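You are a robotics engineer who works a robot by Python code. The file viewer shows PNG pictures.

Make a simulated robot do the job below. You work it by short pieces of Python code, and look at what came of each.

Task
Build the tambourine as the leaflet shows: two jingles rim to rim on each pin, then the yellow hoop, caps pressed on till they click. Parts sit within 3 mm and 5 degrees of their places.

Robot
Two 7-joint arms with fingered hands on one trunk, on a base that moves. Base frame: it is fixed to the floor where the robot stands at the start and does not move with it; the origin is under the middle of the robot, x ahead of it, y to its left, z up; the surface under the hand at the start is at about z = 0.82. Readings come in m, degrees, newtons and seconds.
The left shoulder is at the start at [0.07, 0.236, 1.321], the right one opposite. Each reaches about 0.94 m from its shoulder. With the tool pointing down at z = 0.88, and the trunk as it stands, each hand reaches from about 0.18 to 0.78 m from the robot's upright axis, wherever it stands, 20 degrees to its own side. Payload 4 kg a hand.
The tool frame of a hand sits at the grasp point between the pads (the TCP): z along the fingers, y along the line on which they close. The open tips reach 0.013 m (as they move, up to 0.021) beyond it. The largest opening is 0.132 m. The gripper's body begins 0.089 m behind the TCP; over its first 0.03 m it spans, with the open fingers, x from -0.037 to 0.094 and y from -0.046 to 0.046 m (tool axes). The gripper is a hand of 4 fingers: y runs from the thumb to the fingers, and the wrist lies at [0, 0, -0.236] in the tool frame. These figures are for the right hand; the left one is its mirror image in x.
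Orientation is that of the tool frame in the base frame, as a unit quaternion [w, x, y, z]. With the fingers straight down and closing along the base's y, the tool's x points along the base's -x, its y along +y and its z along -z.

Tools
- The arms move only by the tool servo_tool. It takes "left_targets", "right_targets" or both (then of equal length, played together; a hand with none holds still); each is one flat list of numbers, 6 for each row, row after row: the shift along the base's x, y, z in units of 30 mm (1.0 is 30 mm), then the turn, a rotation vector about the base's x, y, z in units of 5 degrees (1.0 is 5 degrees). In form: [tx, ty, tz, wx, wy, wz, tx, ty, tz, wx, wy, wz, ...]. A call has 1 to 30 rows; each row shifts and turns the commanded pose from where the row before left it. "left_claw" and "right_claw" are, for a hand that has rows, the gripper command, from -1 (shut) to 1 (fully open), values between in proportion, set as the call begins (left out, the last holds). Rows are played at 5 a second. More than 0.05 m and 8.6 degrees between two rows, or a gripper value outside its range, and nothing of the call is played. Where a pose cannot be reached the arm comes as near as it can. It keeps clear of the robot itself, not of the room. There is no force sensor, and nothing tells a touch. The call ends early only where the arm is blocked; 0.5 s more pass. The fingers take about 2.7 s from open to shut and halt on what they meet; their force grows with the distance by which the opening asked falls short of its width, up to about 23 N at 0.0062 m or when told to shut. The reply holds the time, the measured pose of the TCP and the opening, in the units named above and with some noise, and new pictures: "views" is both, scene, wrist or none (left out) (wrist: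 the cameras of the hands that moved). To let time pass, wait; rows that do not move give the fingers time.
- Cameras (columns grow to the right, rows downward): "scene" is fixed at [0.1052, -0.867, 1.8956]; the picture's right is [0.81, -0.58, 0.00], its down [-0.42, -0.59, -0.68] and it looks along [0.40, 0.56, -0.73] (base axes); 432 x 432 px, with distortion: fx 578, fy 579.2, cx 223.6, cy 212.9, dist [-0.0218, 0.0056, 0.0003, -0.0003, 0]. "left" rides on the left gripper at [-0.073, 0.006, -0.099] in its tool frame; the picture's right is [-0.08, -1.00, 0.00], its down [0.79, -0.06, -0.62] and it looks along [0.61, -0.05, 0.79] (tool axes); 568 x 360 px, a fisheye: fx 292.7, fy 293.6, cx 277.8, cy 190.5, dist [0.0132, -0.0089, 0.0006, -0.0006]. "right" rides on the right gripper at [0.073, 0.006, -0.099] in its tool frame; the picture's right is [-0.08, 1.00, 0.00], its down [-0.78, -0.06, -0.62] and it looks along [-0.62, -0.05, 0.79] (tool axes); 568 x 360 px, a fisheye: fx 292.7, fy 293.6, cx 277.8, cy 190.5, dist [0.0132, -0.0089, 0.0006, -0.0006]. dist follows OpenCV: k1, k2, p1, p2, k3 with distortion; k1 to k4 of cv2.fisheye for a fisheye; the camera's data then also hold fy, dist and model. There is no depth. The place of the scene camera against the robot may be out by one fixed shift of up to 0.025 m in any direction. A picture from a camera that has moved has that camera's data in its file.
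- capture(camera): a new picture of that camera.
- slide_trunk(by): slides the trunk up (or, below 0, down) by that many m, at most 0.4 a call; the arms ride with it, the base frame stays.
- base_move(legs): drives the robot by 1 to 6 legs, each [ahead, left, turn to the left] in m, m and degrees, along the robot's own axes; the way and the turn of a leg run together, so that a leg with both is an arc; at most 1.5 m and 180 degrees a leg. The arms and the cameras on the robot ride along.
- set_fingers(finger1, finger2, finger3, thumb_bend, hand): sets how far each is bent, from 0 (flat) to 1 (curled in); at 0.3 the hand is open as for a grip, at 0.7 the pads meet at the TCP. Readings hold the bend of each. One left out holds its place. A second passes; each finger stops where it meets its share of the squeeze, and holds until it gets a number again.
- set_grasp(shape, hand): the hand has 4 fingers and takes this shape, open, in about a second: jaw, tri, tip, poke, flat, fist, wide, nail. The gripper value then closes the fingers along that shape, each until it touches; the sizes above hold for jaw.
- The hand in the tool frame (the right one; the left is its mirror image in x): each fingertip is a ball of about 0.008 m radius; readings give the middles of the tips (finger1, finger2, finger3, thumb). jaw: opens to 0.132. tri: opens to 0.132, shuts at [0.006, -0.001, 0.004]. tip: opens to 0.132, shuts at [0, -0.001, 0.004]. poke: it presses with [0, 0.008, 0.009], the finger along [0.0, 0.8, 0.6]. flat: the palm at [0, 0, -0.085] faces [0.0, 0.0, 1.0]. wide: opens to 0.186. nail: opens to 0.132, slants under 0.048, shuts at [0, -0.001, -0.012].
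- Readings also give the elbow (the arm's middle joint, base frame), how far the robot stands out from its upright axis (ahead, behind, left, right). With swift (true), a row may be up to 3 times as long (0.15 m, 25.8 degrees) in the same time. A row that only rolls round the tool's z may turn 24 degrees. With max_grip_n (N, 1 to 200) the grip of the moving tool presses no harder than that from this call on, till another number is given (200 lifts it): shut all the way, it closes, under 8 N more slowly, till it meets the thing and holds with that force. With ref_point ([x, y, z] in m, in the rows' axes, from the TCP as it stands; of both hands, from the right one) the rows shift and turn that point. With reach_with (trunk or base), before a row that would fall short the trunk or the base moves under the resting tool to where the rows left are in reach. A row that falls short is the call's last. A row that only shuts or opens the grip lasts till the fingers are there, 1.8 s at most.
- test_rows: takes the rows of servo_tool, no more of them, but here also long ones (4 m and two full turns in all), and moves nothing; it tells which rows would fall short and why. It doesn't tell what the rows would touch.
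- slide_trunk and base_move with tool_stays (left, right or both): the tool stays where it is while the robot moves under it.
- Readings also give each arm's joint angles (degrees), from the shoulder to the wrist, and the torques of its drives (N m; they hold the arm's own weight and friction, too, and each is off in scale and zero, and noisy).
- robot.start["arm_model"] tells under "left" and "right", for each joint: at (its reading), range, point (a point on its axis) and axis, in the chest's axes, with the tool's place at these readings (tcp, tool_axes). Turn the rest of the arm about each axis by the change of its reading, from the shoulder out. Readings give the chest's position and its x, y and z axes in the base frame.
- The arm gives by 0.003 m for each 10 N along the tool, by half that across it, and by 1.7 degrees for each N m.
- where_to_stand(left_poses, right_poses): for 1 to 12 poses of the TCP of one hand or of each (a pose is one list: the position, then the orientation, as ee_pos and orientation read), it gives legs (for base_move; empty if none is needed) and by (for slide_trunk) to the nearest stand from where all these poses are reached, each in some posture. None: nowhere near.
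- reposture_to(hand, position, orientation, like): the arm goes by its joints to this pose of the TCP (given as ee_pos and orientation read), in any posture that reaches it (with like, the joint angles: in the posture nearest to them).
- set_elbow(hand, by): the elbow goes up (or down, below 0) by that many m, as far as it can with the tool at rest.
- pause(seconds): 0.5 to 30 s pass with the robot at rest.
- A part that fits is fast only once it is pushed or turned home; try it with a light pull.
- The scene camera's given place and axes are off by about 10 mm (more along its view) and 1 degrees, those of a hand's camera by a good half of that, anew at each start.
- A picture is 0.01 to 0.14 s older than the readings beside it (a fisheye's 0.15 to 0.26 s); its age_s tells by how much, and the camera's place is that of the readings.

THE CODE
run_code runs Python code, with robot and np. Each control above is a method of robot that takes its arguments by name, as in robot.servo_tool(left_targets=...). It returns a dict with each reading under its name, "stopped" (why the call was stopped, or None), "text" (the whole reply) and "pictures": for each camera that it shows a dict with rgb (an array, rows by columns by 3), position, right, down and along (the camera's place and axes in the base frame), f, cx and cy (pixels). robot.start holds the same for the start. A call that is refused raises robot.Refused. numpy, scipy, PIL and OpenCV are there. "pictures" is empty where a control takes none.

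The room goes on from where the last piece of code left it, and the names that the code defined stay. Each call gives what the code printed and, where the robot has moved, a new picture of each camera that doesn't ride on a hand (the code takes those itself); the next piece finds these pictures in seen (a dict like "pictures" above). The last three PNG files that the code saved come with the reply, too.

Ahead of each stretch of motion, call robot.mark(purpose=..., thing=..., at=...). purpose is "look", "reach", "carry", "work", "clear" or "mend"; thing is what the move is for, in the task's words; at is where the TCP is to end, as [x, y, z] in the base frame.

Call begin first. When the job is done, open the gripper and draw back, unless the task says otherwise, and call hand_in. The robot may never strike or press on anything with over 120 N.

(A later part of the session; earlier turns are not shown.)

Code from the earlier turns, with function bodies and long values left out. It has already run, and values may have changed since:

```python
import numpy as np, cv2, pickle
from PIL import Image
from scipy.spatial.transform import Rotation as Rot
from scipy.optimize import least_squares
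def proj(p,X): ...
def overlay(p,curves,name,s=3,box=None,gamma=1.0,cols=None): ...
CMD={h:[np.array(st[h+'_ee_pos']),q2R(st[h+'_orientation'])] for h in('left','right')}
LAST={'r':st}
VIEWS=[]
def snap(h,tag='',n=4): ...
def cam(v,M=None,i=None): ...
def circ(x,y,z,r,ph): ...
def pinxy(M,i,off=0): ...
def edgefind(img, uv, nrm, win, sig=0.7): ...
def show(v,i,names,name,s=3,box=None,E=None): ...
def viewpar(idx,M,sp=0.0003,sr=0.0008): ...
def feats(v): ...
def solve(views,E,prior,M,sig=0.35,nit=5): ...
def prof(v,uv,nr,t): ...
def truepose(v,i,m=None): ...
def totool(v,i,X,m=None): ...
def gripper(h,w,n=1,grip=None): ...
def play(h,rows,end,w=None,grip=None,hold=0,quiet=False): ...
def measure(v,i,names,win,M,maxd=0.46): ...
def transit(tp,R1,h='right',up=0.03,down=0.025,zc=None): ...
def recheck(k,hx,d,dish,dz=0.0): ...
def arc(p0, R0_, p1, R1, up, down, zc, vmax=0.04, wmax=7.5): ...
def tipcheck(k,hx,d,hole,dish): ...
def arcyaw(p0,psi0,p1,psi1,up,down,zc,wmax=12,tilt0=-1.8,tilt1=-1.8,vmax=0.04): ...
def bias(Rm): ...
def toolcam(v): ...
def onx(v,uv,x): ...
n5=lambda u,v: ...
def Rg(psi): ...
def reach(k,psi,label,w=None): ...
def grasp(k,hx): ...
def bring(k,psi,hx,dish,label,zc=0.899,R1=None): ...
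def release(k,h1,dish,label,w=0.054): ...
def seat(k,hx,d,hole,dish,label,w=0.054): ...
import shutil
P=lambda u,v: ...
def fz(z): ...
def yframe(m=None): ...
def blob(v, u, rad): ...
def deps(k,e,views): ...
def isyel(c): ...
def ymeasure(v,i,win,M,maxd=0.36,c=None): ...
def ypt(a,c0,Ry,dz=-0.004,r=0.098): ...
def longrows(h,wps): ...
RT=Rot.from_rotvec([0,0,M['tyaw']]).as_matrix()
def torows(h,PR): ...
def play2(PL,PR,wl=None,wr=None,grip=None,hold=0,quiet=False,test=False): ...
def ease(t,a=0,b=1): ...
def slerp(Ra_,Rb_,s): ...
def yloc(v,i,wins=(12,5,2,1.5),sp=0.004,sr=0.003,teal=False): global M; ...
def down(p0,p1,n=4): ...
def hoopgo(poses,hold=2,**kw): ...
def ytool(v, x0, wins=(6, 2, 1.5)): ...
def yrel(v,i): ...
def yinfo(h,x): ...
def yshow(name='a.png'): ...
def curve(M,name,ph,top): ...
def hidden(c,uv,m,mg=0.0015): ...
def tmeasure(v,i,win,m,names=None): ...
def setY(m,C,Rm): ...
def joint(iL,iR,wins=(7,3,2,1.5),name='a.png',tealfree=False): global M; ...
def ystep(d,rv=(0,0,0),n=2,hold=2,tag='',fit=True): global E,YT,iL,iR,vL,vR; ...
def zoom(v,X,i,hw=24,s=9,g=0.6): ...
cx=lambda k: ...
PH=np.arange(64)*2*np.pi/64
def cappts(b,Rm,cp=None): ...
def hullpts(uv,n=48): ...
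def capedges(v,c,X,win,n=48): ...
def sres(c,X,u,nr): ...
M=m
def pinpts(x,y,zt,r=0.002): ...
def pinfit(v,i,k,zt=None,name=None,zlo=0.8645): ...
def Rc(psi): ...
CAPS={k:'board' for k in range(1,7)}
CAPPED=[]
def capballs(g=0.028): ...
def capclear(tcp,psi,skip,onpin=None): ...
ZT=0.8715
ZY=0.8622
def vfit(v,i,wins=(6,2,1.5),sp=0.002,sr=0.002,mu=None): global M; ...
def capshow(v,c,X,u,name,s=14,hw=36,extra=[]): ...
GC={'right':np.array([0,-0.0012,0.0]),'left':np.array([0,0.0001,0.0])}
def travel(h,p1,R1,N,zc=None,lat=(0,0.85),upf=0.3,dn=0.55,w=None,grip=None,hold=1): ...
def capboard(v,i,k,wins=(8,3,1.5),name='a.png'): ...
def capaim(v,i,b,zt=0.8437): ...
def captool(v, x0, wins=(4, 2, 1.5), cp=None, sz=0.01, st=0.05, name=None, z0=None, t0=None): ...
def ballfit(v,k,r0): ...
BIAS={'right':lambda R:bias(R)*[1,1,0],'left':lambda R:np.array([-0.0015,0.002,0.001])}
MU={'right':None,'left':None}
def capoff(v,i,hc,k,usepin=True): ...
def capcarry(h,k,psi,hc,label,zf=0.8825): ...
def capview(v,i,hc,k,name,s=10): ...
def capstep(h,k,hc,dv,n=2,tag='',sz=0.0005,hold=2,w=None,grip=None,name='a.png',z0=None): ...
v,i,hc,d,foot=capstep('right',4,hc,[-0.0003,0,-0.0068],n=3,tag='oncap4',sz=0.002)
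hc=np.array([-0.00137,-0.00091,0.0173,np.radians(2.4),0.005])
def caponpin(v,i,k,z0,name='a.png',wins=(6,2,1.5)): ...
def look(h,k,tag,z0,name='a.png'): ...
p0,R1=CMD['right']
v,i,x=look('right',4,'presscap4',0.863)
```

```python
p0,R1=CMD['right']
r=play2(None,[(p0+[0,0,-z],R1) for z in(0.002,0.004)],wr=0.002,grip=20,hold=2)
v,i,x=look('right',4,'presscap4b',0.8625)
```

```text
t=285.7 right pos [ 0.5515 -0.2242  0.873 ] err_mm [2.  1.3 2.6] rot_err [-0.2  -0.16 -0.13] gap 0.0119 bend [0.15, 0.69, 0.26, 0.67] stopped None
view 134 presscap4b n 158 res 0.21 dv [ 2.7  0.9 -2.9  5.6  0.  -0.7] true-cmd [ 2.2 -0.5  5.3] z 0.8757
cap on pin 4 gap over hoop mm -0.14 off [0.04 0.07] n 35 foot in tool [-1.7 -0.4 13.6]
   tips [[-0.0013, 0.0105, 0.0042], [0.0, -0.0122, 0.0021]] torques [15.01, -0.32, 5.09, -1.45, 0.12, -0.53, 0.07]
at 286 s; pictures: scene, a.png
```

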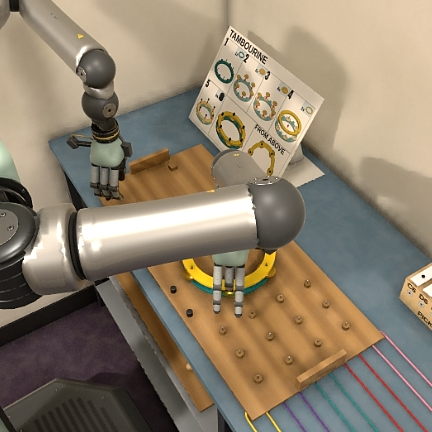

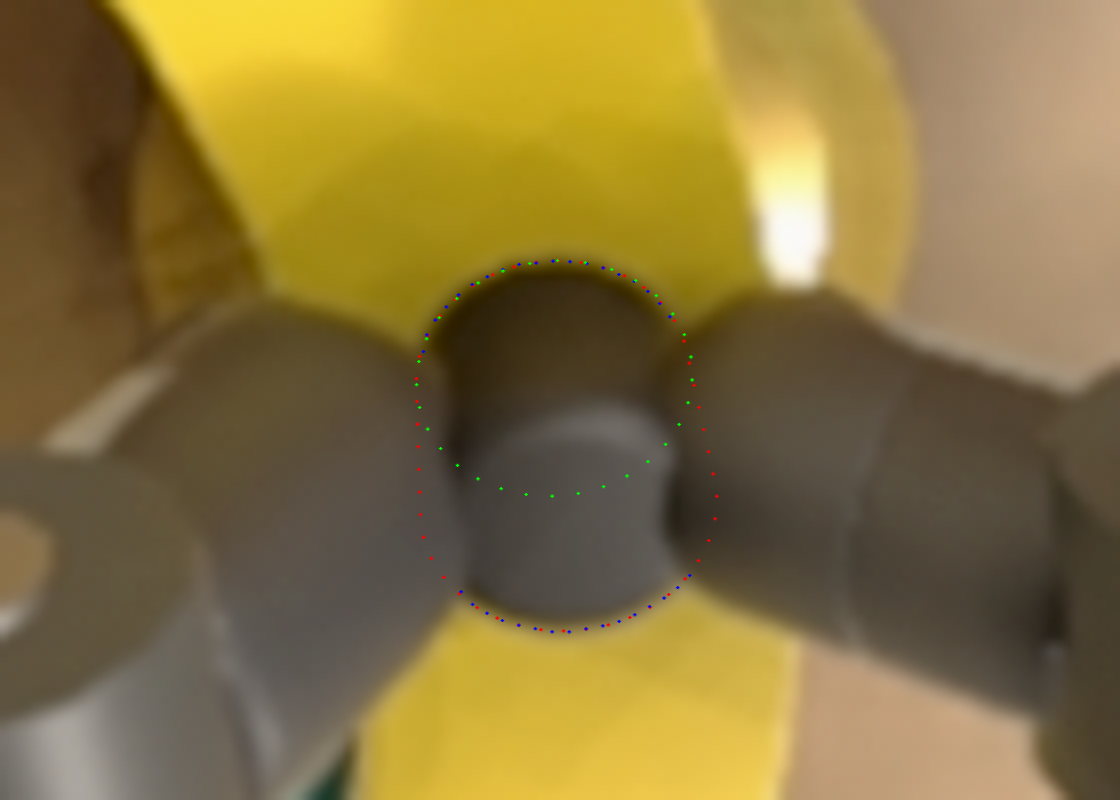

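```python
p0,R1=CMD['right']
r=play2(None,[(p0+[0,0,z],R1) for z in(0.004,0.0065,0.0085)],hold=2)
v=snap('right','pullcap4'); i=len(VIEWS)-1
def pullcheck(v,k,ref,name='a.png'):
    # hoop and cap, both in the tool frame
    vr,ir=ref; C,Rm=ytool(v,yrel(vr,ir)); C0,R0_=ytool(vr,yrel(vr,ir)); out=[]
    for w,(c_,R_) in((vr,(C0,R0_)),(v,(C,Rm))):
        c=toolcam(w); b=c_+R_@(RT.T@(np.r_[pinxy(M,k),ZY]-[M['yx'],M['yy'],M['yz']])); x=np.zeros(3); g=lambda x:cappts(b+R_@x,R_)
        rob=lambda r:np.sign(r)*1.5*np.sqrt(np.log1p((r/1.5)**2))
        for win in(7,2,1.5):
            u,nr=capedges(w,c,g(x),win,64); x=least_squares(lambda x:np.r_[rob(sres(c,g(x),u,nr)/0.3),x[:2]/0.00008],x,x_scale=1e-3).x
        print(w['tag'],'hoop under cap in tool',np.round(b*1000,1),'far side z',round(ypt(60*k+180,c_,R_,0)[2]*1000,1),'cap gap mm',round(x[2]*1000,2),'n',len(u))
        u0=proj(c,b)[0].round() if not out else u0
        out.append(overlay(w,[hullpts(proj(c,g(x)),48)[0],proj(c,b+circ(0,0,0,0.007,PH[::2])@R_.T)],None,s=6,box=(u0[0]-65,u0[1]-55,u0[0]+65,u0[1]+55),gamma=0.7,cols=[(255,0,0),(0,255,0)]))
    Image.fromarray(np.hstack(out)).save(name); return x[2]
pullcheck(v,4,(VIEWS[134],134)); print(r['right_joint torques'],v['tips'])
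```

```text
t=286.8 right pos [ 0.5514 -0.2269  0.8759] err_mm [ 1.9 -1.4 -3. ] rot_err [-0.16 -0.05 -0.13] gap 0.0117 bend [0.15, 0.69, 0.26, 0.67] stopped None
presscap4b hoop under cap in tool [-1.5 -0.3 13.6] far side z 5.1 cap gap mm 0.27 n 35
pullcap4 hoop under cap in tool [-2.  -0.8 16.2] far side z 7.5 cap gap mm -0.21 n 35
[19.12, 0.3, 7.99, 0.18, -0.15, -0.01, 0.13] [[ 0.0235  0.0894 -0.0011]
 [-0.0013  0.0105  0.0042]
 [-0.0232  0.0781  0.0034]
 [ 0.     -0.0122  0.0021]]
at 287 s; pictures: scene, a.png
```

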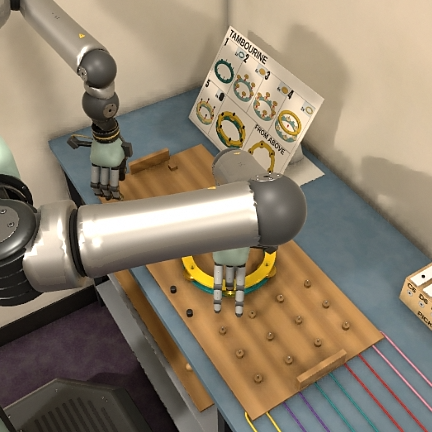

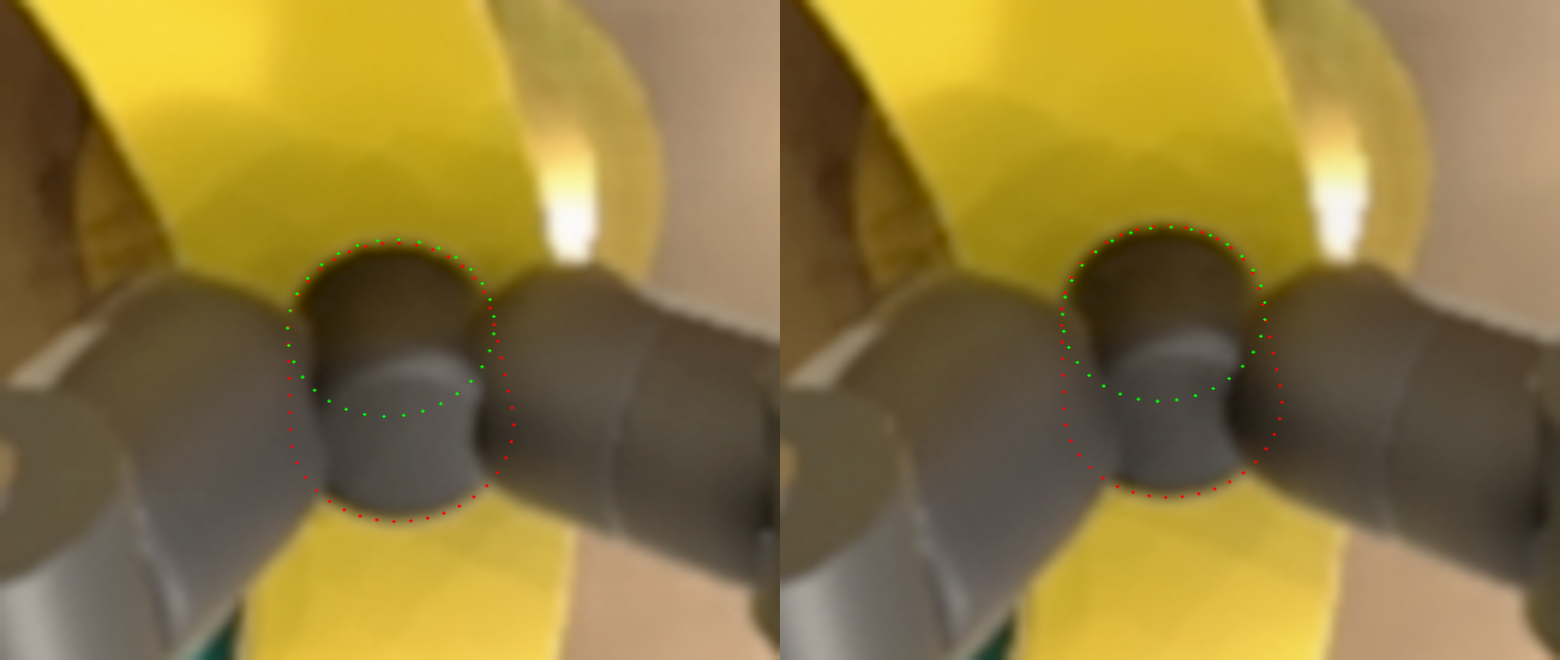

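```python
p0,R1=CMD['right']
r=play2(None,[(p0+[0,0,z],R1) for z in(0,0.001,0.0022,0.0034)],wr=0.004,grip=6,hold=2)
v=snap('right','pullcap4b'); i=len(VIEWS)-1
pullcheck(v,4,(VIEWS[134],134)); print(r['right_joint torques'],v['tips'])
```

```text
t=288.2 right pos [ 0.552  -0.2261  0.8796] err_mm [ 2.5 -0.6 -2.7] rot_err [-0.16 -0.05 -0.13] gap 0.0099 bend [0.15, 0.68, 0.26, 0.67] stopped None
presscap4b hoop under cap in tool [-1.5 -0.3 13.6] far side z 5.1 cap gap mm 0.27 n 35
pullcap4b hoop under cap in tool [-1.9 -1.1 18. ] far side z 11.5 cap gap mm -0.32 n 39
[19.29, 0.35, 8.07, -0.2, -0.37, -0.08, 0.1] [[ 0.0235  0.0894 -0.0011]
 [ 0.      0.0123  0.0047]
 [-0.0232  0.0781  0.0034]
 [ 0.0003 -0.0149  0.0028]]
at 288 s; pictures: scene, a.png
```

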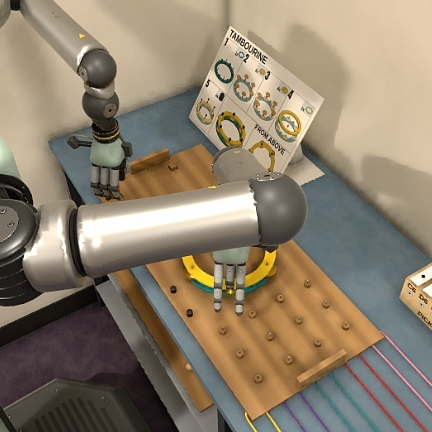

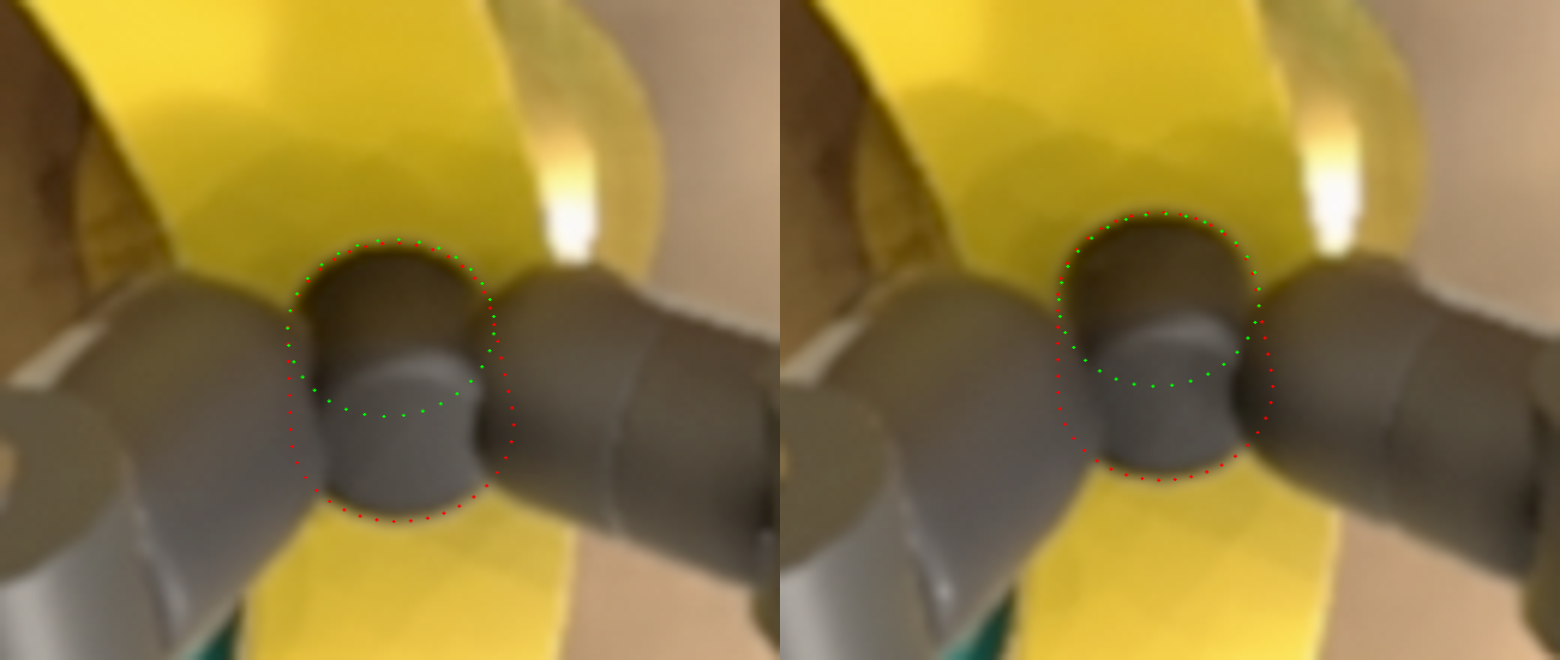

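```python
def caprelease(h,k,label,dz=-0.0026):
    p0,R1=CMD[h]; P_=[(p0+[0,0,dz*s],R1) for s in(0.5,1)]
    play2(P_ if h=='left' else None,P_ if h=='right' else None,quiet=True)
    robot.mark(purpose='clear',thing=label,at=[float(p0[0]),float(p0[1]),0.905])
    gripper(h,0.028,n=1); CAPPED.append(k)
    return look(h,k,f'relcap{k}',ZY)
v,i,x=caprelease('right',4,'cap 1'); CAPS[6]='on'
show(v,i,['yO','yI'],'b.png',s=2,E=v['E'])
```

```text
t=290.6 right pos [ 0.5521 -0.2258  0.8781] err_mm [ 2.6 -0.3 -1.6] rot_err [-0.16 -0.05 -0.13] gap 0.0281 bend [0.04, 0.62, 0.01, 0.62] stopped None
view 137 relcap4 n 181 res 0.24 dv [ 2.2  2.4 -0.2  4.1 -1.7  2.6] true-cmd [ 1.5 -1.   0.5] z 0.8802
cap on pin 4 gap over hoop mm -0.15 off [0.06 0.06] n 57 foot in tool [-1.6 -1.4 18.1]
   tips [[0.0, 0.0221, 0.0045], [0.0003, -0.0225, 0.0046]] torques [18.49, -0.13, 7.51, -0.26, -0.24, -0.07, 0.08]
at 291 s; pictures: scene, a.png, b.png
```

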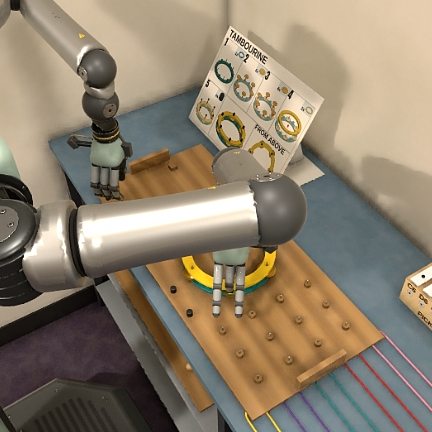

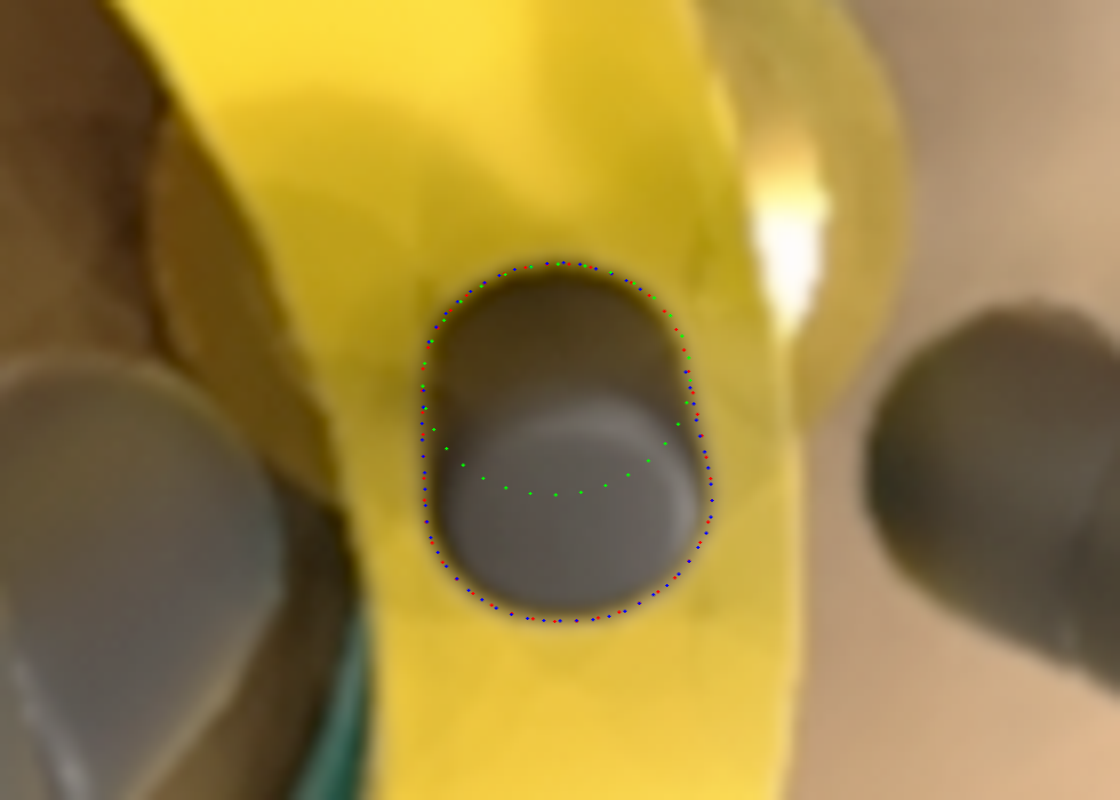

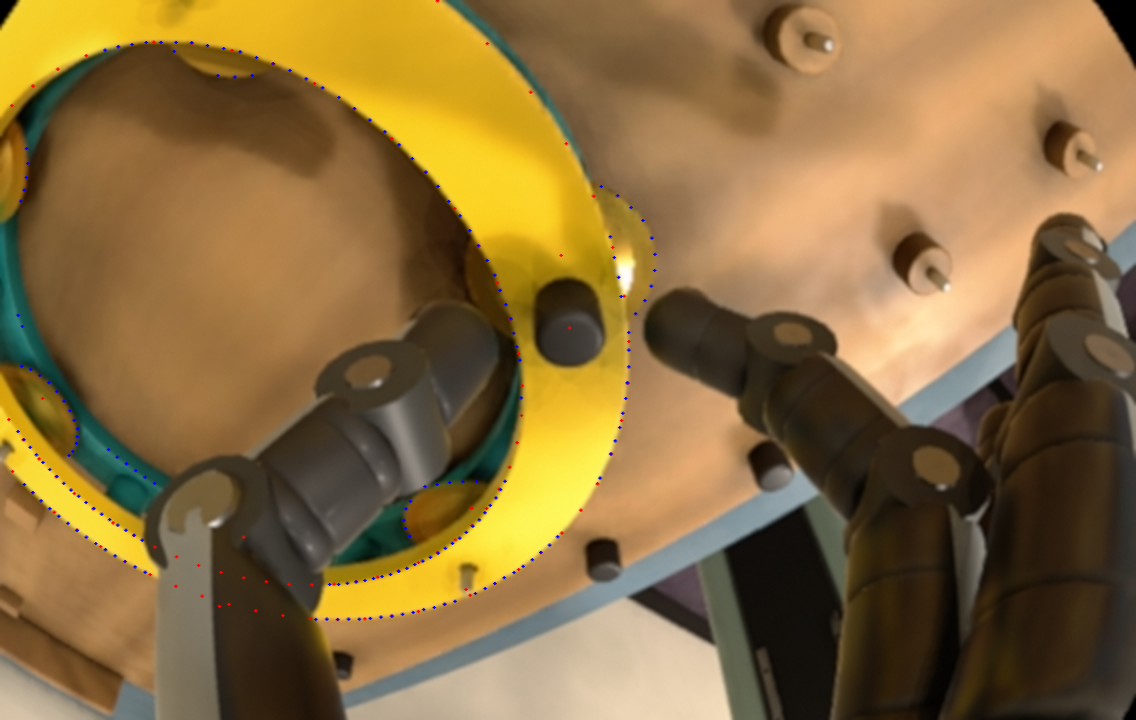

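```python
ZG={'right':0.8463,'left':0.8463}
def capreach(h,k,psi,label,zc=0.903,w=None):
    R1=Rc(psi); X=np.array([M[f'c{k}x'],M[f'c{k}y'],0.8418]); tp=X-R1@(GC[h]+[0,0,0.0045])-BIAS[h](R1); p0,R0_=CMD[h]
    print('clear',capclear(tp,psi,k)); robot.mark(purpose='reach',thing=label,at=[float(x) for x in tp]); t1=tp+[0,0,0.016]
    up=[z for z in(p0[2]+0.008,p0[2]+0.018) if z<zc-0.003]+[zc]
    play(h,[arc(p0,R0_,t1,R1,up,[zc-0.008,t1[2]+0.014,t1[2]+0.003,t1[2]],zc)],(t1,R1),hold=2,w=w,grip=3)
    return capdown(h,k)
def capdown(h,k,gain=0.7):
    sr=0.002 if h=='right' else 0.005
    v=snap(h,f'hoverc{k}'); i=len(VIEWS)-1; E=vfit(v,i,mu=MU[h],sr=sr); b=capboard(v,i,k,name=None); d=capaim(v,i,b,ZG[h]); print('aim',np.round(d*1000,1)); assert np.linalg.norm(d[:2])<0.006
    p0,R1=CMD[h]; P_=[(p,R1) for p in down(p0,p0+d*[gain,gain,1])]
    play2(P_ if h=='left' else None,P_ if h=='right' else None,hold=2)
    v=snap(h,f'atc{k}'); i=len(VIEWS)-1; E=vfit(v,i,mu=MU[h],sr=sr); b=capboard(v,i,k); d=capaim(v,i,b,ZG[h]); print('aim',np.round(d*1000,1),v['tips'][[1,3]].tolist())
    hc=captool(v,np.r_[totool(v,i,b),np.radians(2.3),0],st=0.003)
    return v,i,b,d,hc
def capclose(h,k,b,d,hc):
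    assert np.linalg.norm(d[:2])<0.0035 and abs(d[2])<0.0025
    p0,R1=CMD[h]; P_=[(p0+d*0.7,R1)]
    r=play2(P_ if h=='left' else None,P_ if h=='right' else None,wl=0.004,wr=0.004,grip=3,hold=8)
    v=snap(h,f'gripc{k}'); i=len(VIEWS)-1; E=vfit(v,i,mu=MU[h],sr=0.002 if h=='right' else 0.005); z0=totool(v,i,b)[2]
    hc=captool(v,np.r_[hc[:2]*0+GC[h][:2],z0,hc[3:]],sz=0.0003,st=0.05,name='a.png',wins=(6,2,1.5)); CAPS[k]='held'; LAST['hc']=hc
    assert 0.009<r[h+'_finger_gap']<0.0145 and abs(hc[0])<0.003
    return hc
v,i,b,d,hc=capreach('right',5,72,'cap 2')
```

```text
clear (np.float64(27.2), 'hoop')
t=295.2 right pos [ 0.4438 -0.2233  0.8596] err_mm [ 2.1 -1.3 -2.7] rot_err [ 0.03 -0.09 -0.14] gap 0.0284 bend [0.03, 0.62, 0.0, 0.62] stopped None
view 138 hoverc5 n 209 res 0.16 dv [ 3.9  1.1 -1.5  4.1 -1.   3.4] true-cmd [0.3 0.2 0.1] z 0.8624
cap 5 [ 0.443  -0.2199  0.0068] n 47 res 0.16 foot in tool [-2.2  -1.67 33.38] neck [-2.17 -1.27 23.19]
aim [  0.    2.2 -16.1]
t=296.4 right pos [ 0.4435 -0.2202  0.8454] err_mm [ 1.8  0.3 -0.8] rot_err [ 0.03 -0.09 -0.14] gap 0.0283 bend [0.03, 0.62, 0.0, 0.61] stopped None
view 139 atc5 n 158 res 0.17 dv [ 4.4  0.5 -2.8  1.7 -2.2  3.8] true-cmd [0.6 0.8 0.7] z 0.847
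cap 5 [ 0.443  -0.22    0.0069] n 44 res 0.12 foot in tool [-0.04 -1.51 17.94] neck [-0.02 -1.11  7.75]
aim [-0.2  0.1 -0.7] [[0.0, 0.0221, 0.0045], [0.0, -0.0234, 0.0033]]
cap in tool: foot [-0.29 -1.53 18.35] tilt [2.3 0. ] n 59 res 0.11
at 296 s; pictures: scene, a.png
```

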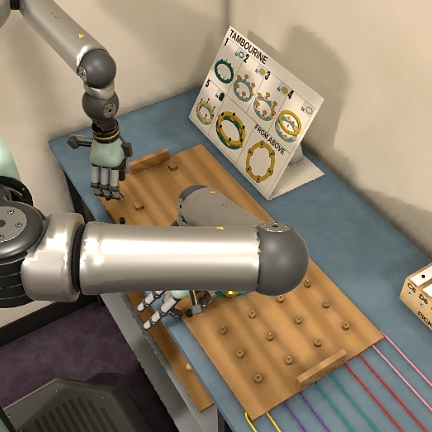

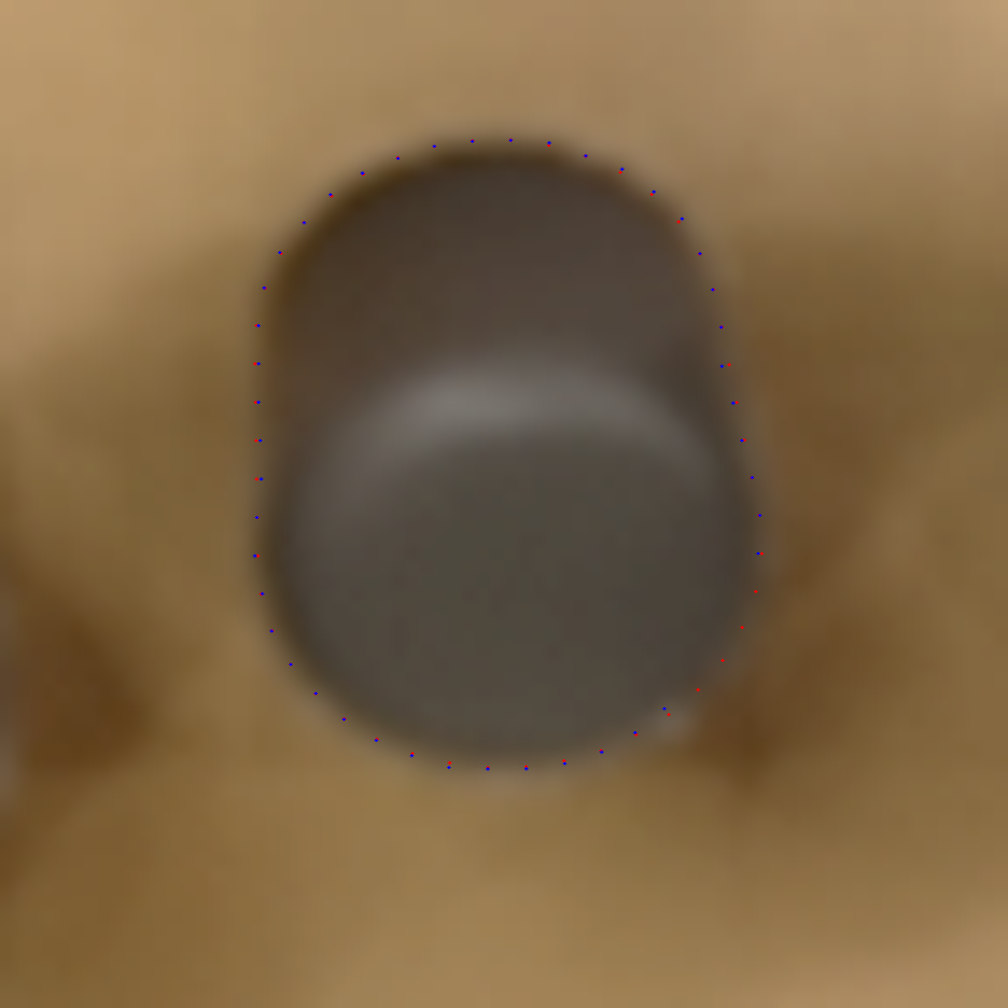

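```python
d[2]=-0.0012
hc=capclose('right',5,b,d,hc); shutil.copy('a.png','c.png')
v,i,hc,d,foot=capcarry('right',5,45,hc,'cap 2')
```

```text
t=299.1 right pos [ 0.443  -0.2205  0.845 ] err_mm [ 1.4 -0.1 -0.4] rot_err [ 0.03 -0.09 -0.14] gap 0.0103 bend [0.13, 0.67, 0.12, 0.66] stopped None
view 140 gripc5 n 156 res 0.16 dv [ 3.5  0.6 -2.3  2.6 -2.7  4.1] true-cmd [0.1 0.6 1.2] z 0.8466
cap in tool: foot [-0.04 -2.13 17.66] tilt [ 2.8 -1.9] n 32 res 0.11
clear at pin (np.float64(30.4), 'pin4')
t=302.6 right pos [ 0.6478 -0.2293  0.8979] err_mm [ 1.8  1.2 -2.3] rot_err [-0.03 -0.1   0.03] gap 0.0099 bend [0.13, 0.67, 0.13, 0.66] stopped None
view 141 hover_cap5 n 160 res 0.22 dv [ 2.7  0.2 -1.6  2.  -2.4  3.3] true-cmd [1.5 1.2 0.6] z 0.9008
cap in tool: foot [ 0.08 -2.12 17.67] tilt [ 2.9 -1.6] n 30 res 0.18
pin-foot mm [-0.15 -0.18] foot z 0.8831 lean [-1.6 -0.4]
pin seen off model mm [-1.08 -1.43] 9
at 303 s; pictures: scene, c.png, a.png, b.png
```

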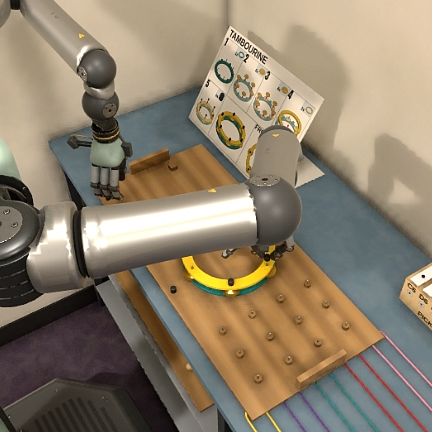

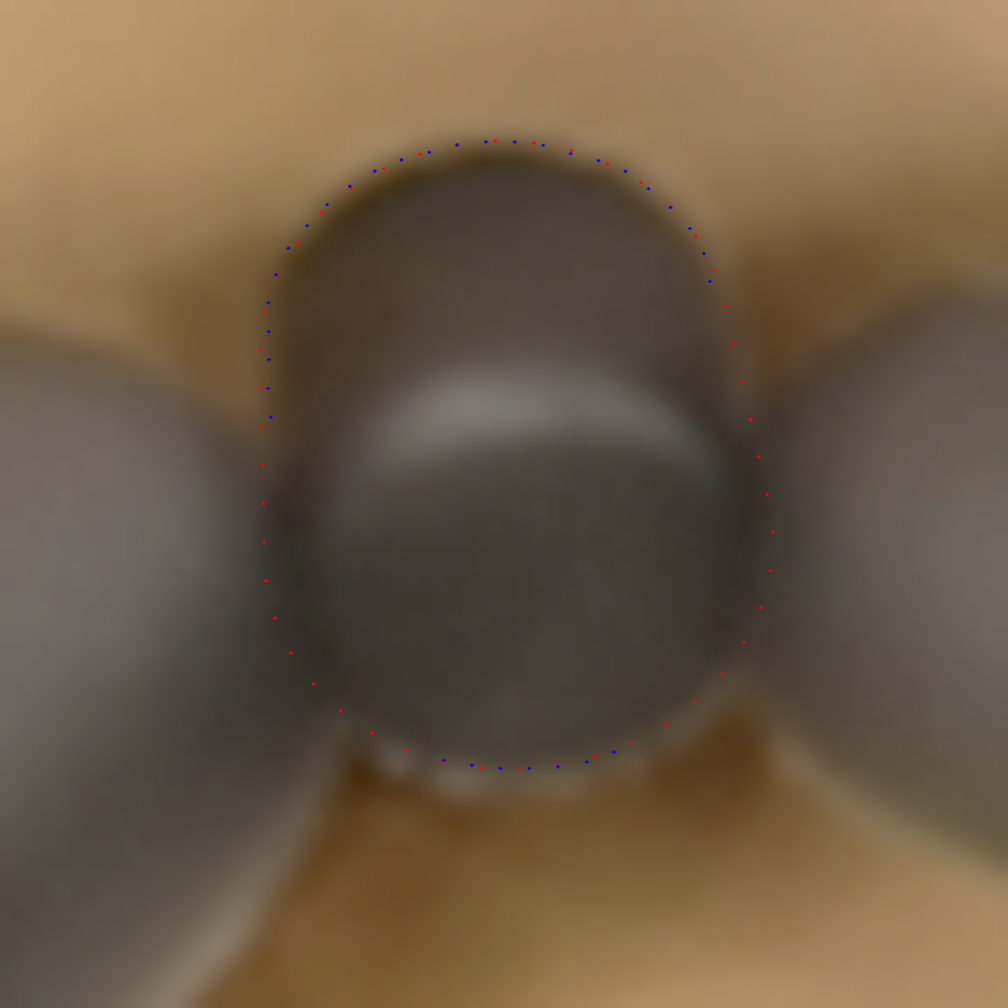

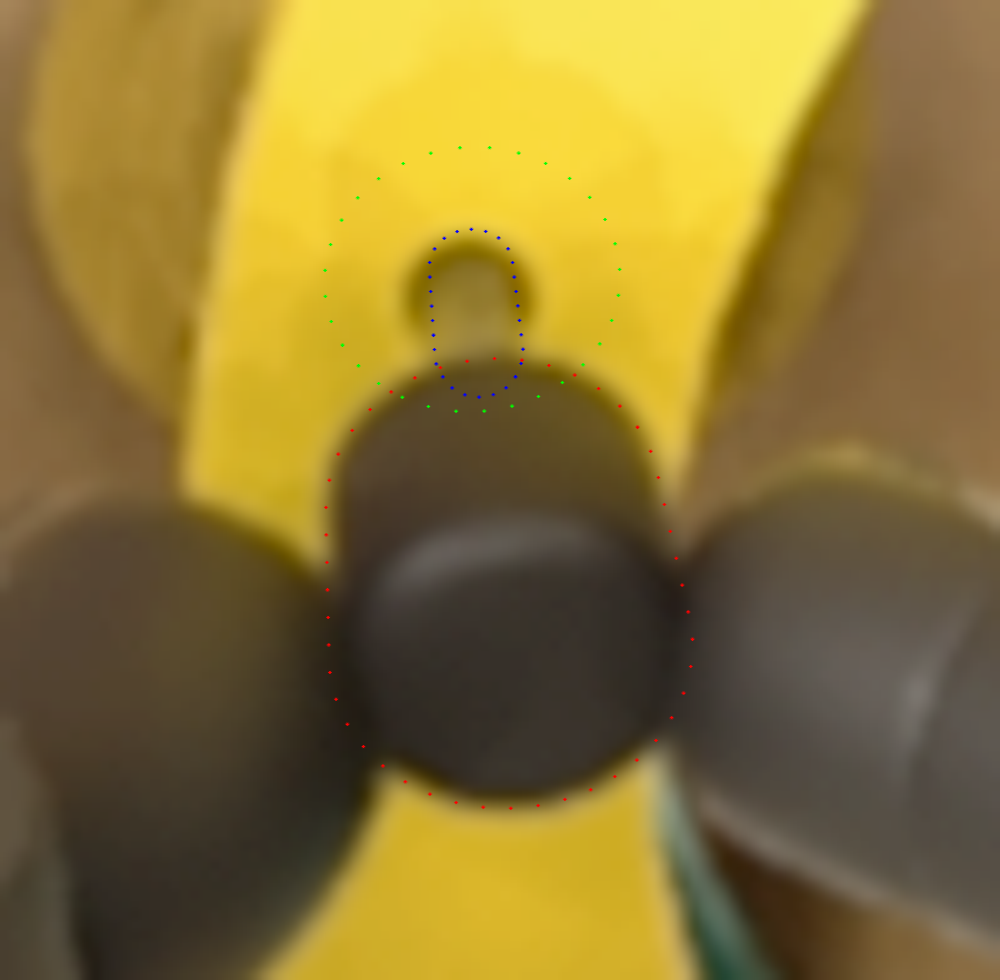

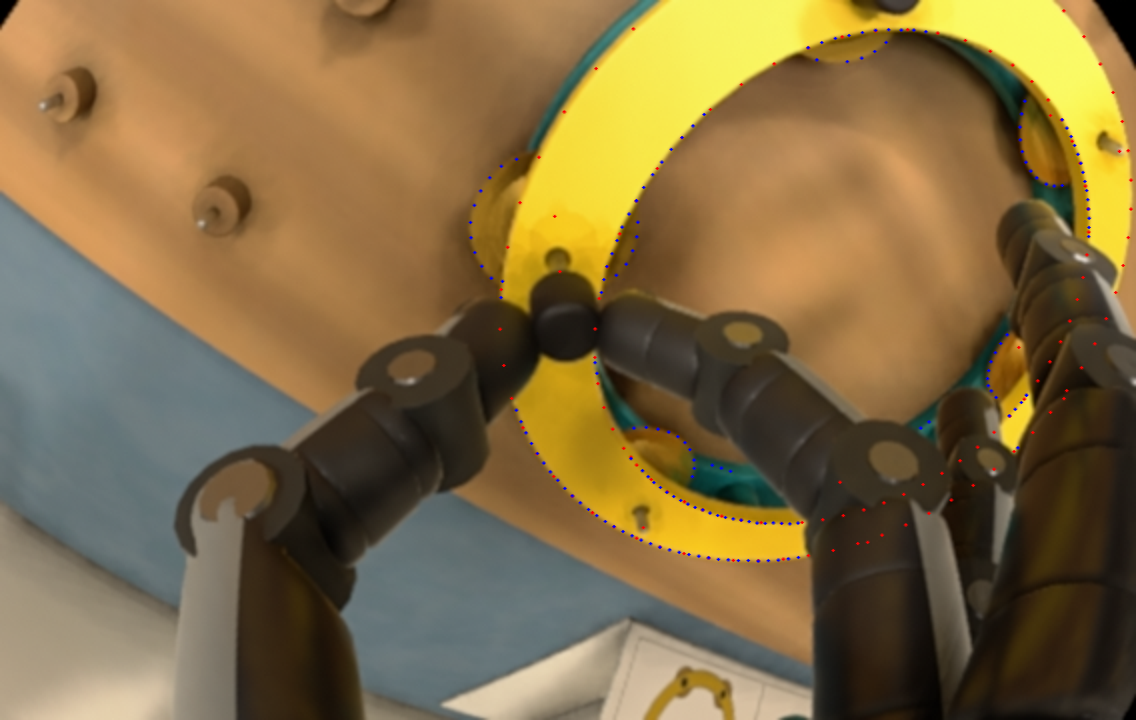

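```python
_yframe0=yframe; _curve6=curve; _deps3=deps; OFFS=[]
def yframe(m=None):
    m=M if m is None else m
    if not m.get('tied'): return _yframe0(m)
    return np.array([m['tx'],m['ty'],m['yz']]),Rot.from_rotvec([0,0,m['tyaw']]).as_matrix()
def curve(M,name,ph,top):
    if name[:2]=='yP': return np.r_[pinxy(M,int(name[2])),0]+np.array([OFFS[int(round(j))] for j in ph])
    return _curve6(M,name,ph,top)
def deps(k,e,views):
    if k in('tx','ty','tyaw'): return True
    return _deps3(k,e,views)
def pmeasure(v,i,win,m,skip=None):
    c=cam(v,m,i); out=[]; a=v['rgb'].astype(float); f_=v.setdefault('FP',-(a[...,0]-a[...,2])); mask=feats(v)['mask']
    for k in range(6):
        o=np.r_[pinxy(m,k),0]; u0=proj(c,o+[0,0,ZY])[0]
        if not(12<u0[0]<556 and 12<u0[1]<345) or np.linalg.norm(o+[0,0,ZY]-c['position'])>0.3: continue
        if k in CAPPED:
            X=cappts(o+[0,0,ZY],np.eye(3)); u,nr=capedges(v,c,X,win,32)
        else:
            X=np.vstack([pinpts(*o[:2],ZT)[32:],circ(*o[:2],ZY,0.0032,PH)]); uv=proj(c,X); P_,nr=hullpts(uv,32)
            e=np.diff(proj(c,[o+[0,0,ZY],o+[0,0,ZT]]),axis=0)[0]; e/=np.linalg.norm(e); q=nr@e
            keep=(q<-0.15)|((q>0.45)&(k!=skip)); P_,nr=P_[keep],nr[keep]
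            d,g=edgefind(f_,P_,nr,win); u=P_+d[:,None]*nr; pr_=prof(v,u,nr,np.array([-1.5,2.5])); ok=(g>8)&isyel(pr_[:,1])&(pr_[:,1,0]>pr_[:,0,0]+20); u,nr=u[ok],nr[ok]
        if len(u)<6: continue
        j=(proj(c,X)@nr.T).argmax(0); n0=len(OFFS); OFFS.extend(X[j]-o)
        out.append((i,f'yP{k}',np.arange(n0,len(OFFS)).astype(float),np.ones(len(u),bool),u,nr,np.ones(len(u))))
    return out
M['tied']=1; M['tx'],M['ty']=0.6040,-0.1431
def vfit(v,i,wins=(6,3,2,1.5),sp=0.0015,sr=0.002,mu=None,skip=None):
    global M
    m0=dict(M); mu=np.array([1.5,0.8,-1.5,2,0,0])/1000 if mu is None else mu
    for win in wins:
        pr=viewpar([i],M,sp,sr)
        for k in range(6): pr[f'v{i}_{k}']=(mu[k],pr[f'v{i}_{k}'][1])
        pr.update(tx=(m0['tx'],0.0004),ty=(m0['ty'],0.0004),tyaw=(m0['tyaw'],0.006))
        E=[e for e in ymeasure(v,i,win,M) if e[1][1]!='H']
        if win<4: E+=pmeasure(v,i,win,M,skip)
        if win<3: E+=tmeasure(v,i,win,M)
        if not E: print('no hoop in view'); return E
        M,sd,e=solve(VIEWS,E,pr,M)
    M['yx'],M['yy'],M['yyaw']=M['tx'],M['ty'],M['tyaw']; t,Rt=truepose(v,i)
    print('view',i,v['tag'],'n',sum(len(x[2]) for x in E),[(x[1],len(x[2])) for x in E if x[1][1]=='P' and x[1][0]=='y'],'res',round(e,2),'dv',np.round(np.array([M[f'v{i}_{k}'] for k in range(6)])*1000,1),'true-cmd',np.round((t-v['cmd'][0])*1000,1),'z',round(t[2],4),'hoop',round(M['tx'],4),round(M['ty'],4),round(np.degrees(M['tyaw']),2))
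    return E
for j in(138,139,140): vfit(VIEWS[j],j)
E=vfit(v,i,skip=5); d,foot=capoff(v,i,hc,5); capview(v,i,hc,5,'a.png'); show(v,i,['yO','yI'],'b.png',s=2,E=E)
```

```text
view 138 hoverc5 n 241 [('yP3', 14), ('yP4', 10), ('yP5', 7)] res 0.16 dv [ 3.3  0.9 -1.8  4.9  0.7  0.5] true-cmd [ 0.6 -0.4  0. ] z 0.8624 hoop 0.6041 -0.1431 -2.9
view 139 atc5 n 183 [('yP3', 14), ('yP4', 12)] res 0.17 dv [ 3.3  0.3 -2.9  3.1 -0.5 -0.4] true-cmd [ 1.3 -0.   0.6] z 0.8468 hoop 0.6043 -0.1431 -2.74
view 140 gripc5 n 184 [('yP3', 13), ('yP4', 16)] res 0.19 dv [ 2.3  0.4 -2.4  4.3 -0.9 -0.5] true-cmd [ 0.9 -0.2  1. ] z 0.8464 hoop 0.6043 -0.1431 -2.68
view 141 hover_cap5 n 202 [('yP0', 15), ('yP3', 12), ('yP5', 12)] res 0.26 dv [ 2.3  0.3 -1.1  0.5 -0.3  0. ] true-cmd [2.  1.4 0.4] z 0.9006 hoop 0.6044 -0.1431 -2.48
pin-foot mm [0.69 0.03] foot z 0.8829 lean [-1.7 -0.5]
at 303 s; pictures: a.png, b.png
```

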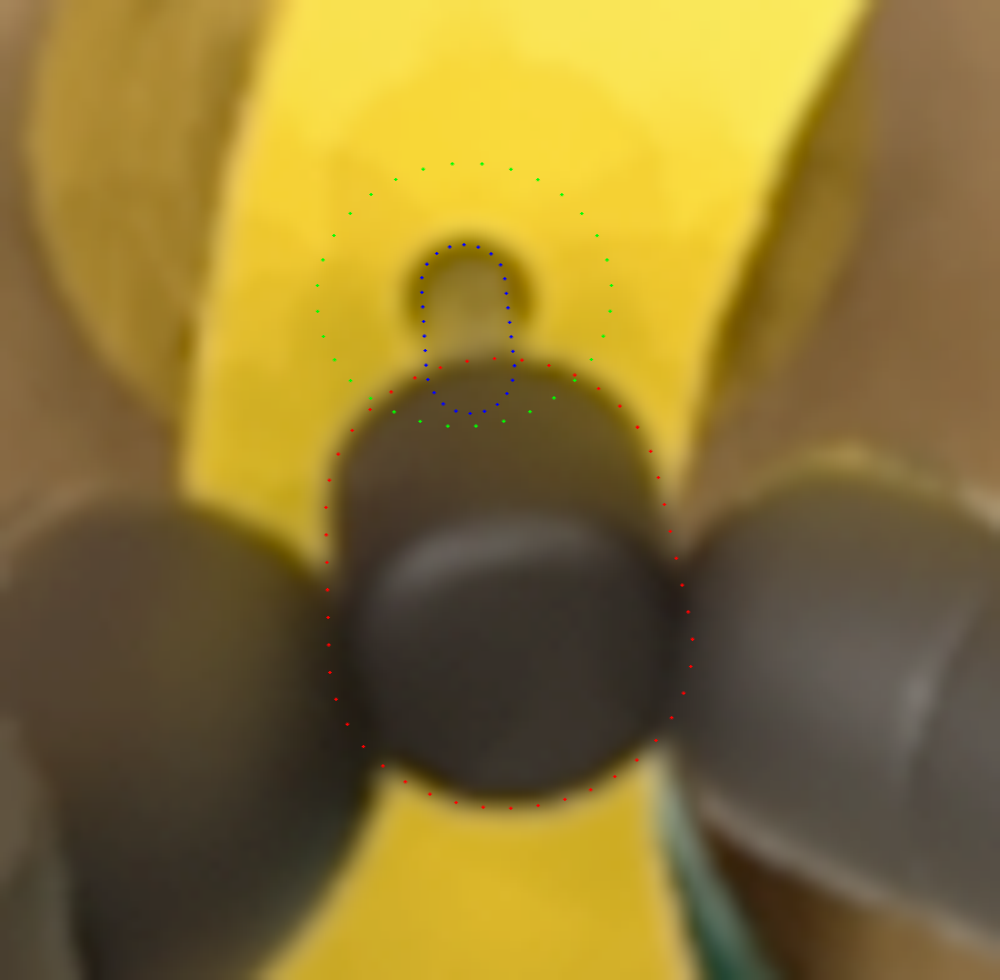

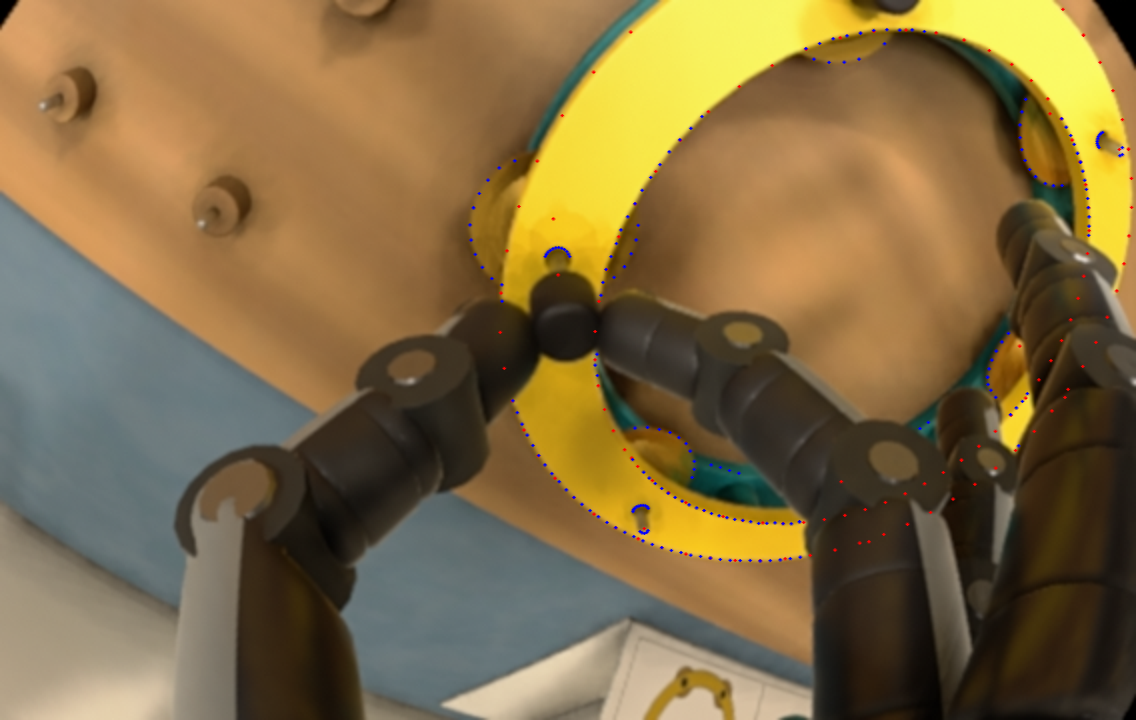

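```python
_pm=pmeasure; SK={'k':None,'all':False}
def pmeasure(v,i,win,m,skip=None):
    return [e for e in _pm(v,i,win,m,SK['k']) if not(SK['all'] and e[1]==f"yP{SK['k']}")]
SK.update(k=5,all=True)
v,i,hc,d,foot=capstep('right',5,hc,[0.0006,0.0003,0.873-foot[2]],tag='tipcap5')
```

```text
t=303.5 right pos [ 0.6493 -0.2303  0.8886] err_mm [ 2.7 -0.1 -1.7] rot_err [-0.03 -0.1   0.03] gap 0.0099 bend [0.13, 0.67, 0.13, 0.66] stopped None
view 142 tipcap5 n 162 [('yP0', 14)] res 0.23 dv [ 2.6  1.8 -2.4  1.7 -1.3 -1.4] true-cmd [1.8 1.  0.3] z 0.8906 hoop 0.6044 -0.1432 -2.57
cap in tool: foot [ 0.3  -2.05 17.6 ] tilt [ 3.  -0.1] n 28 res 0.11
pin-foot mm [0.48 0.13] foot z 0.873 lean [-0.7  0.7]
   tips [[0.0006, 0.0115, 0.0049], [-0.0003, -0.0158, 0.0029]] torques [21.3, 0.7, 7.88, -0.74, -0.06, 0.0, 0.09]
at 304 s; pictures: scene, a.png
```

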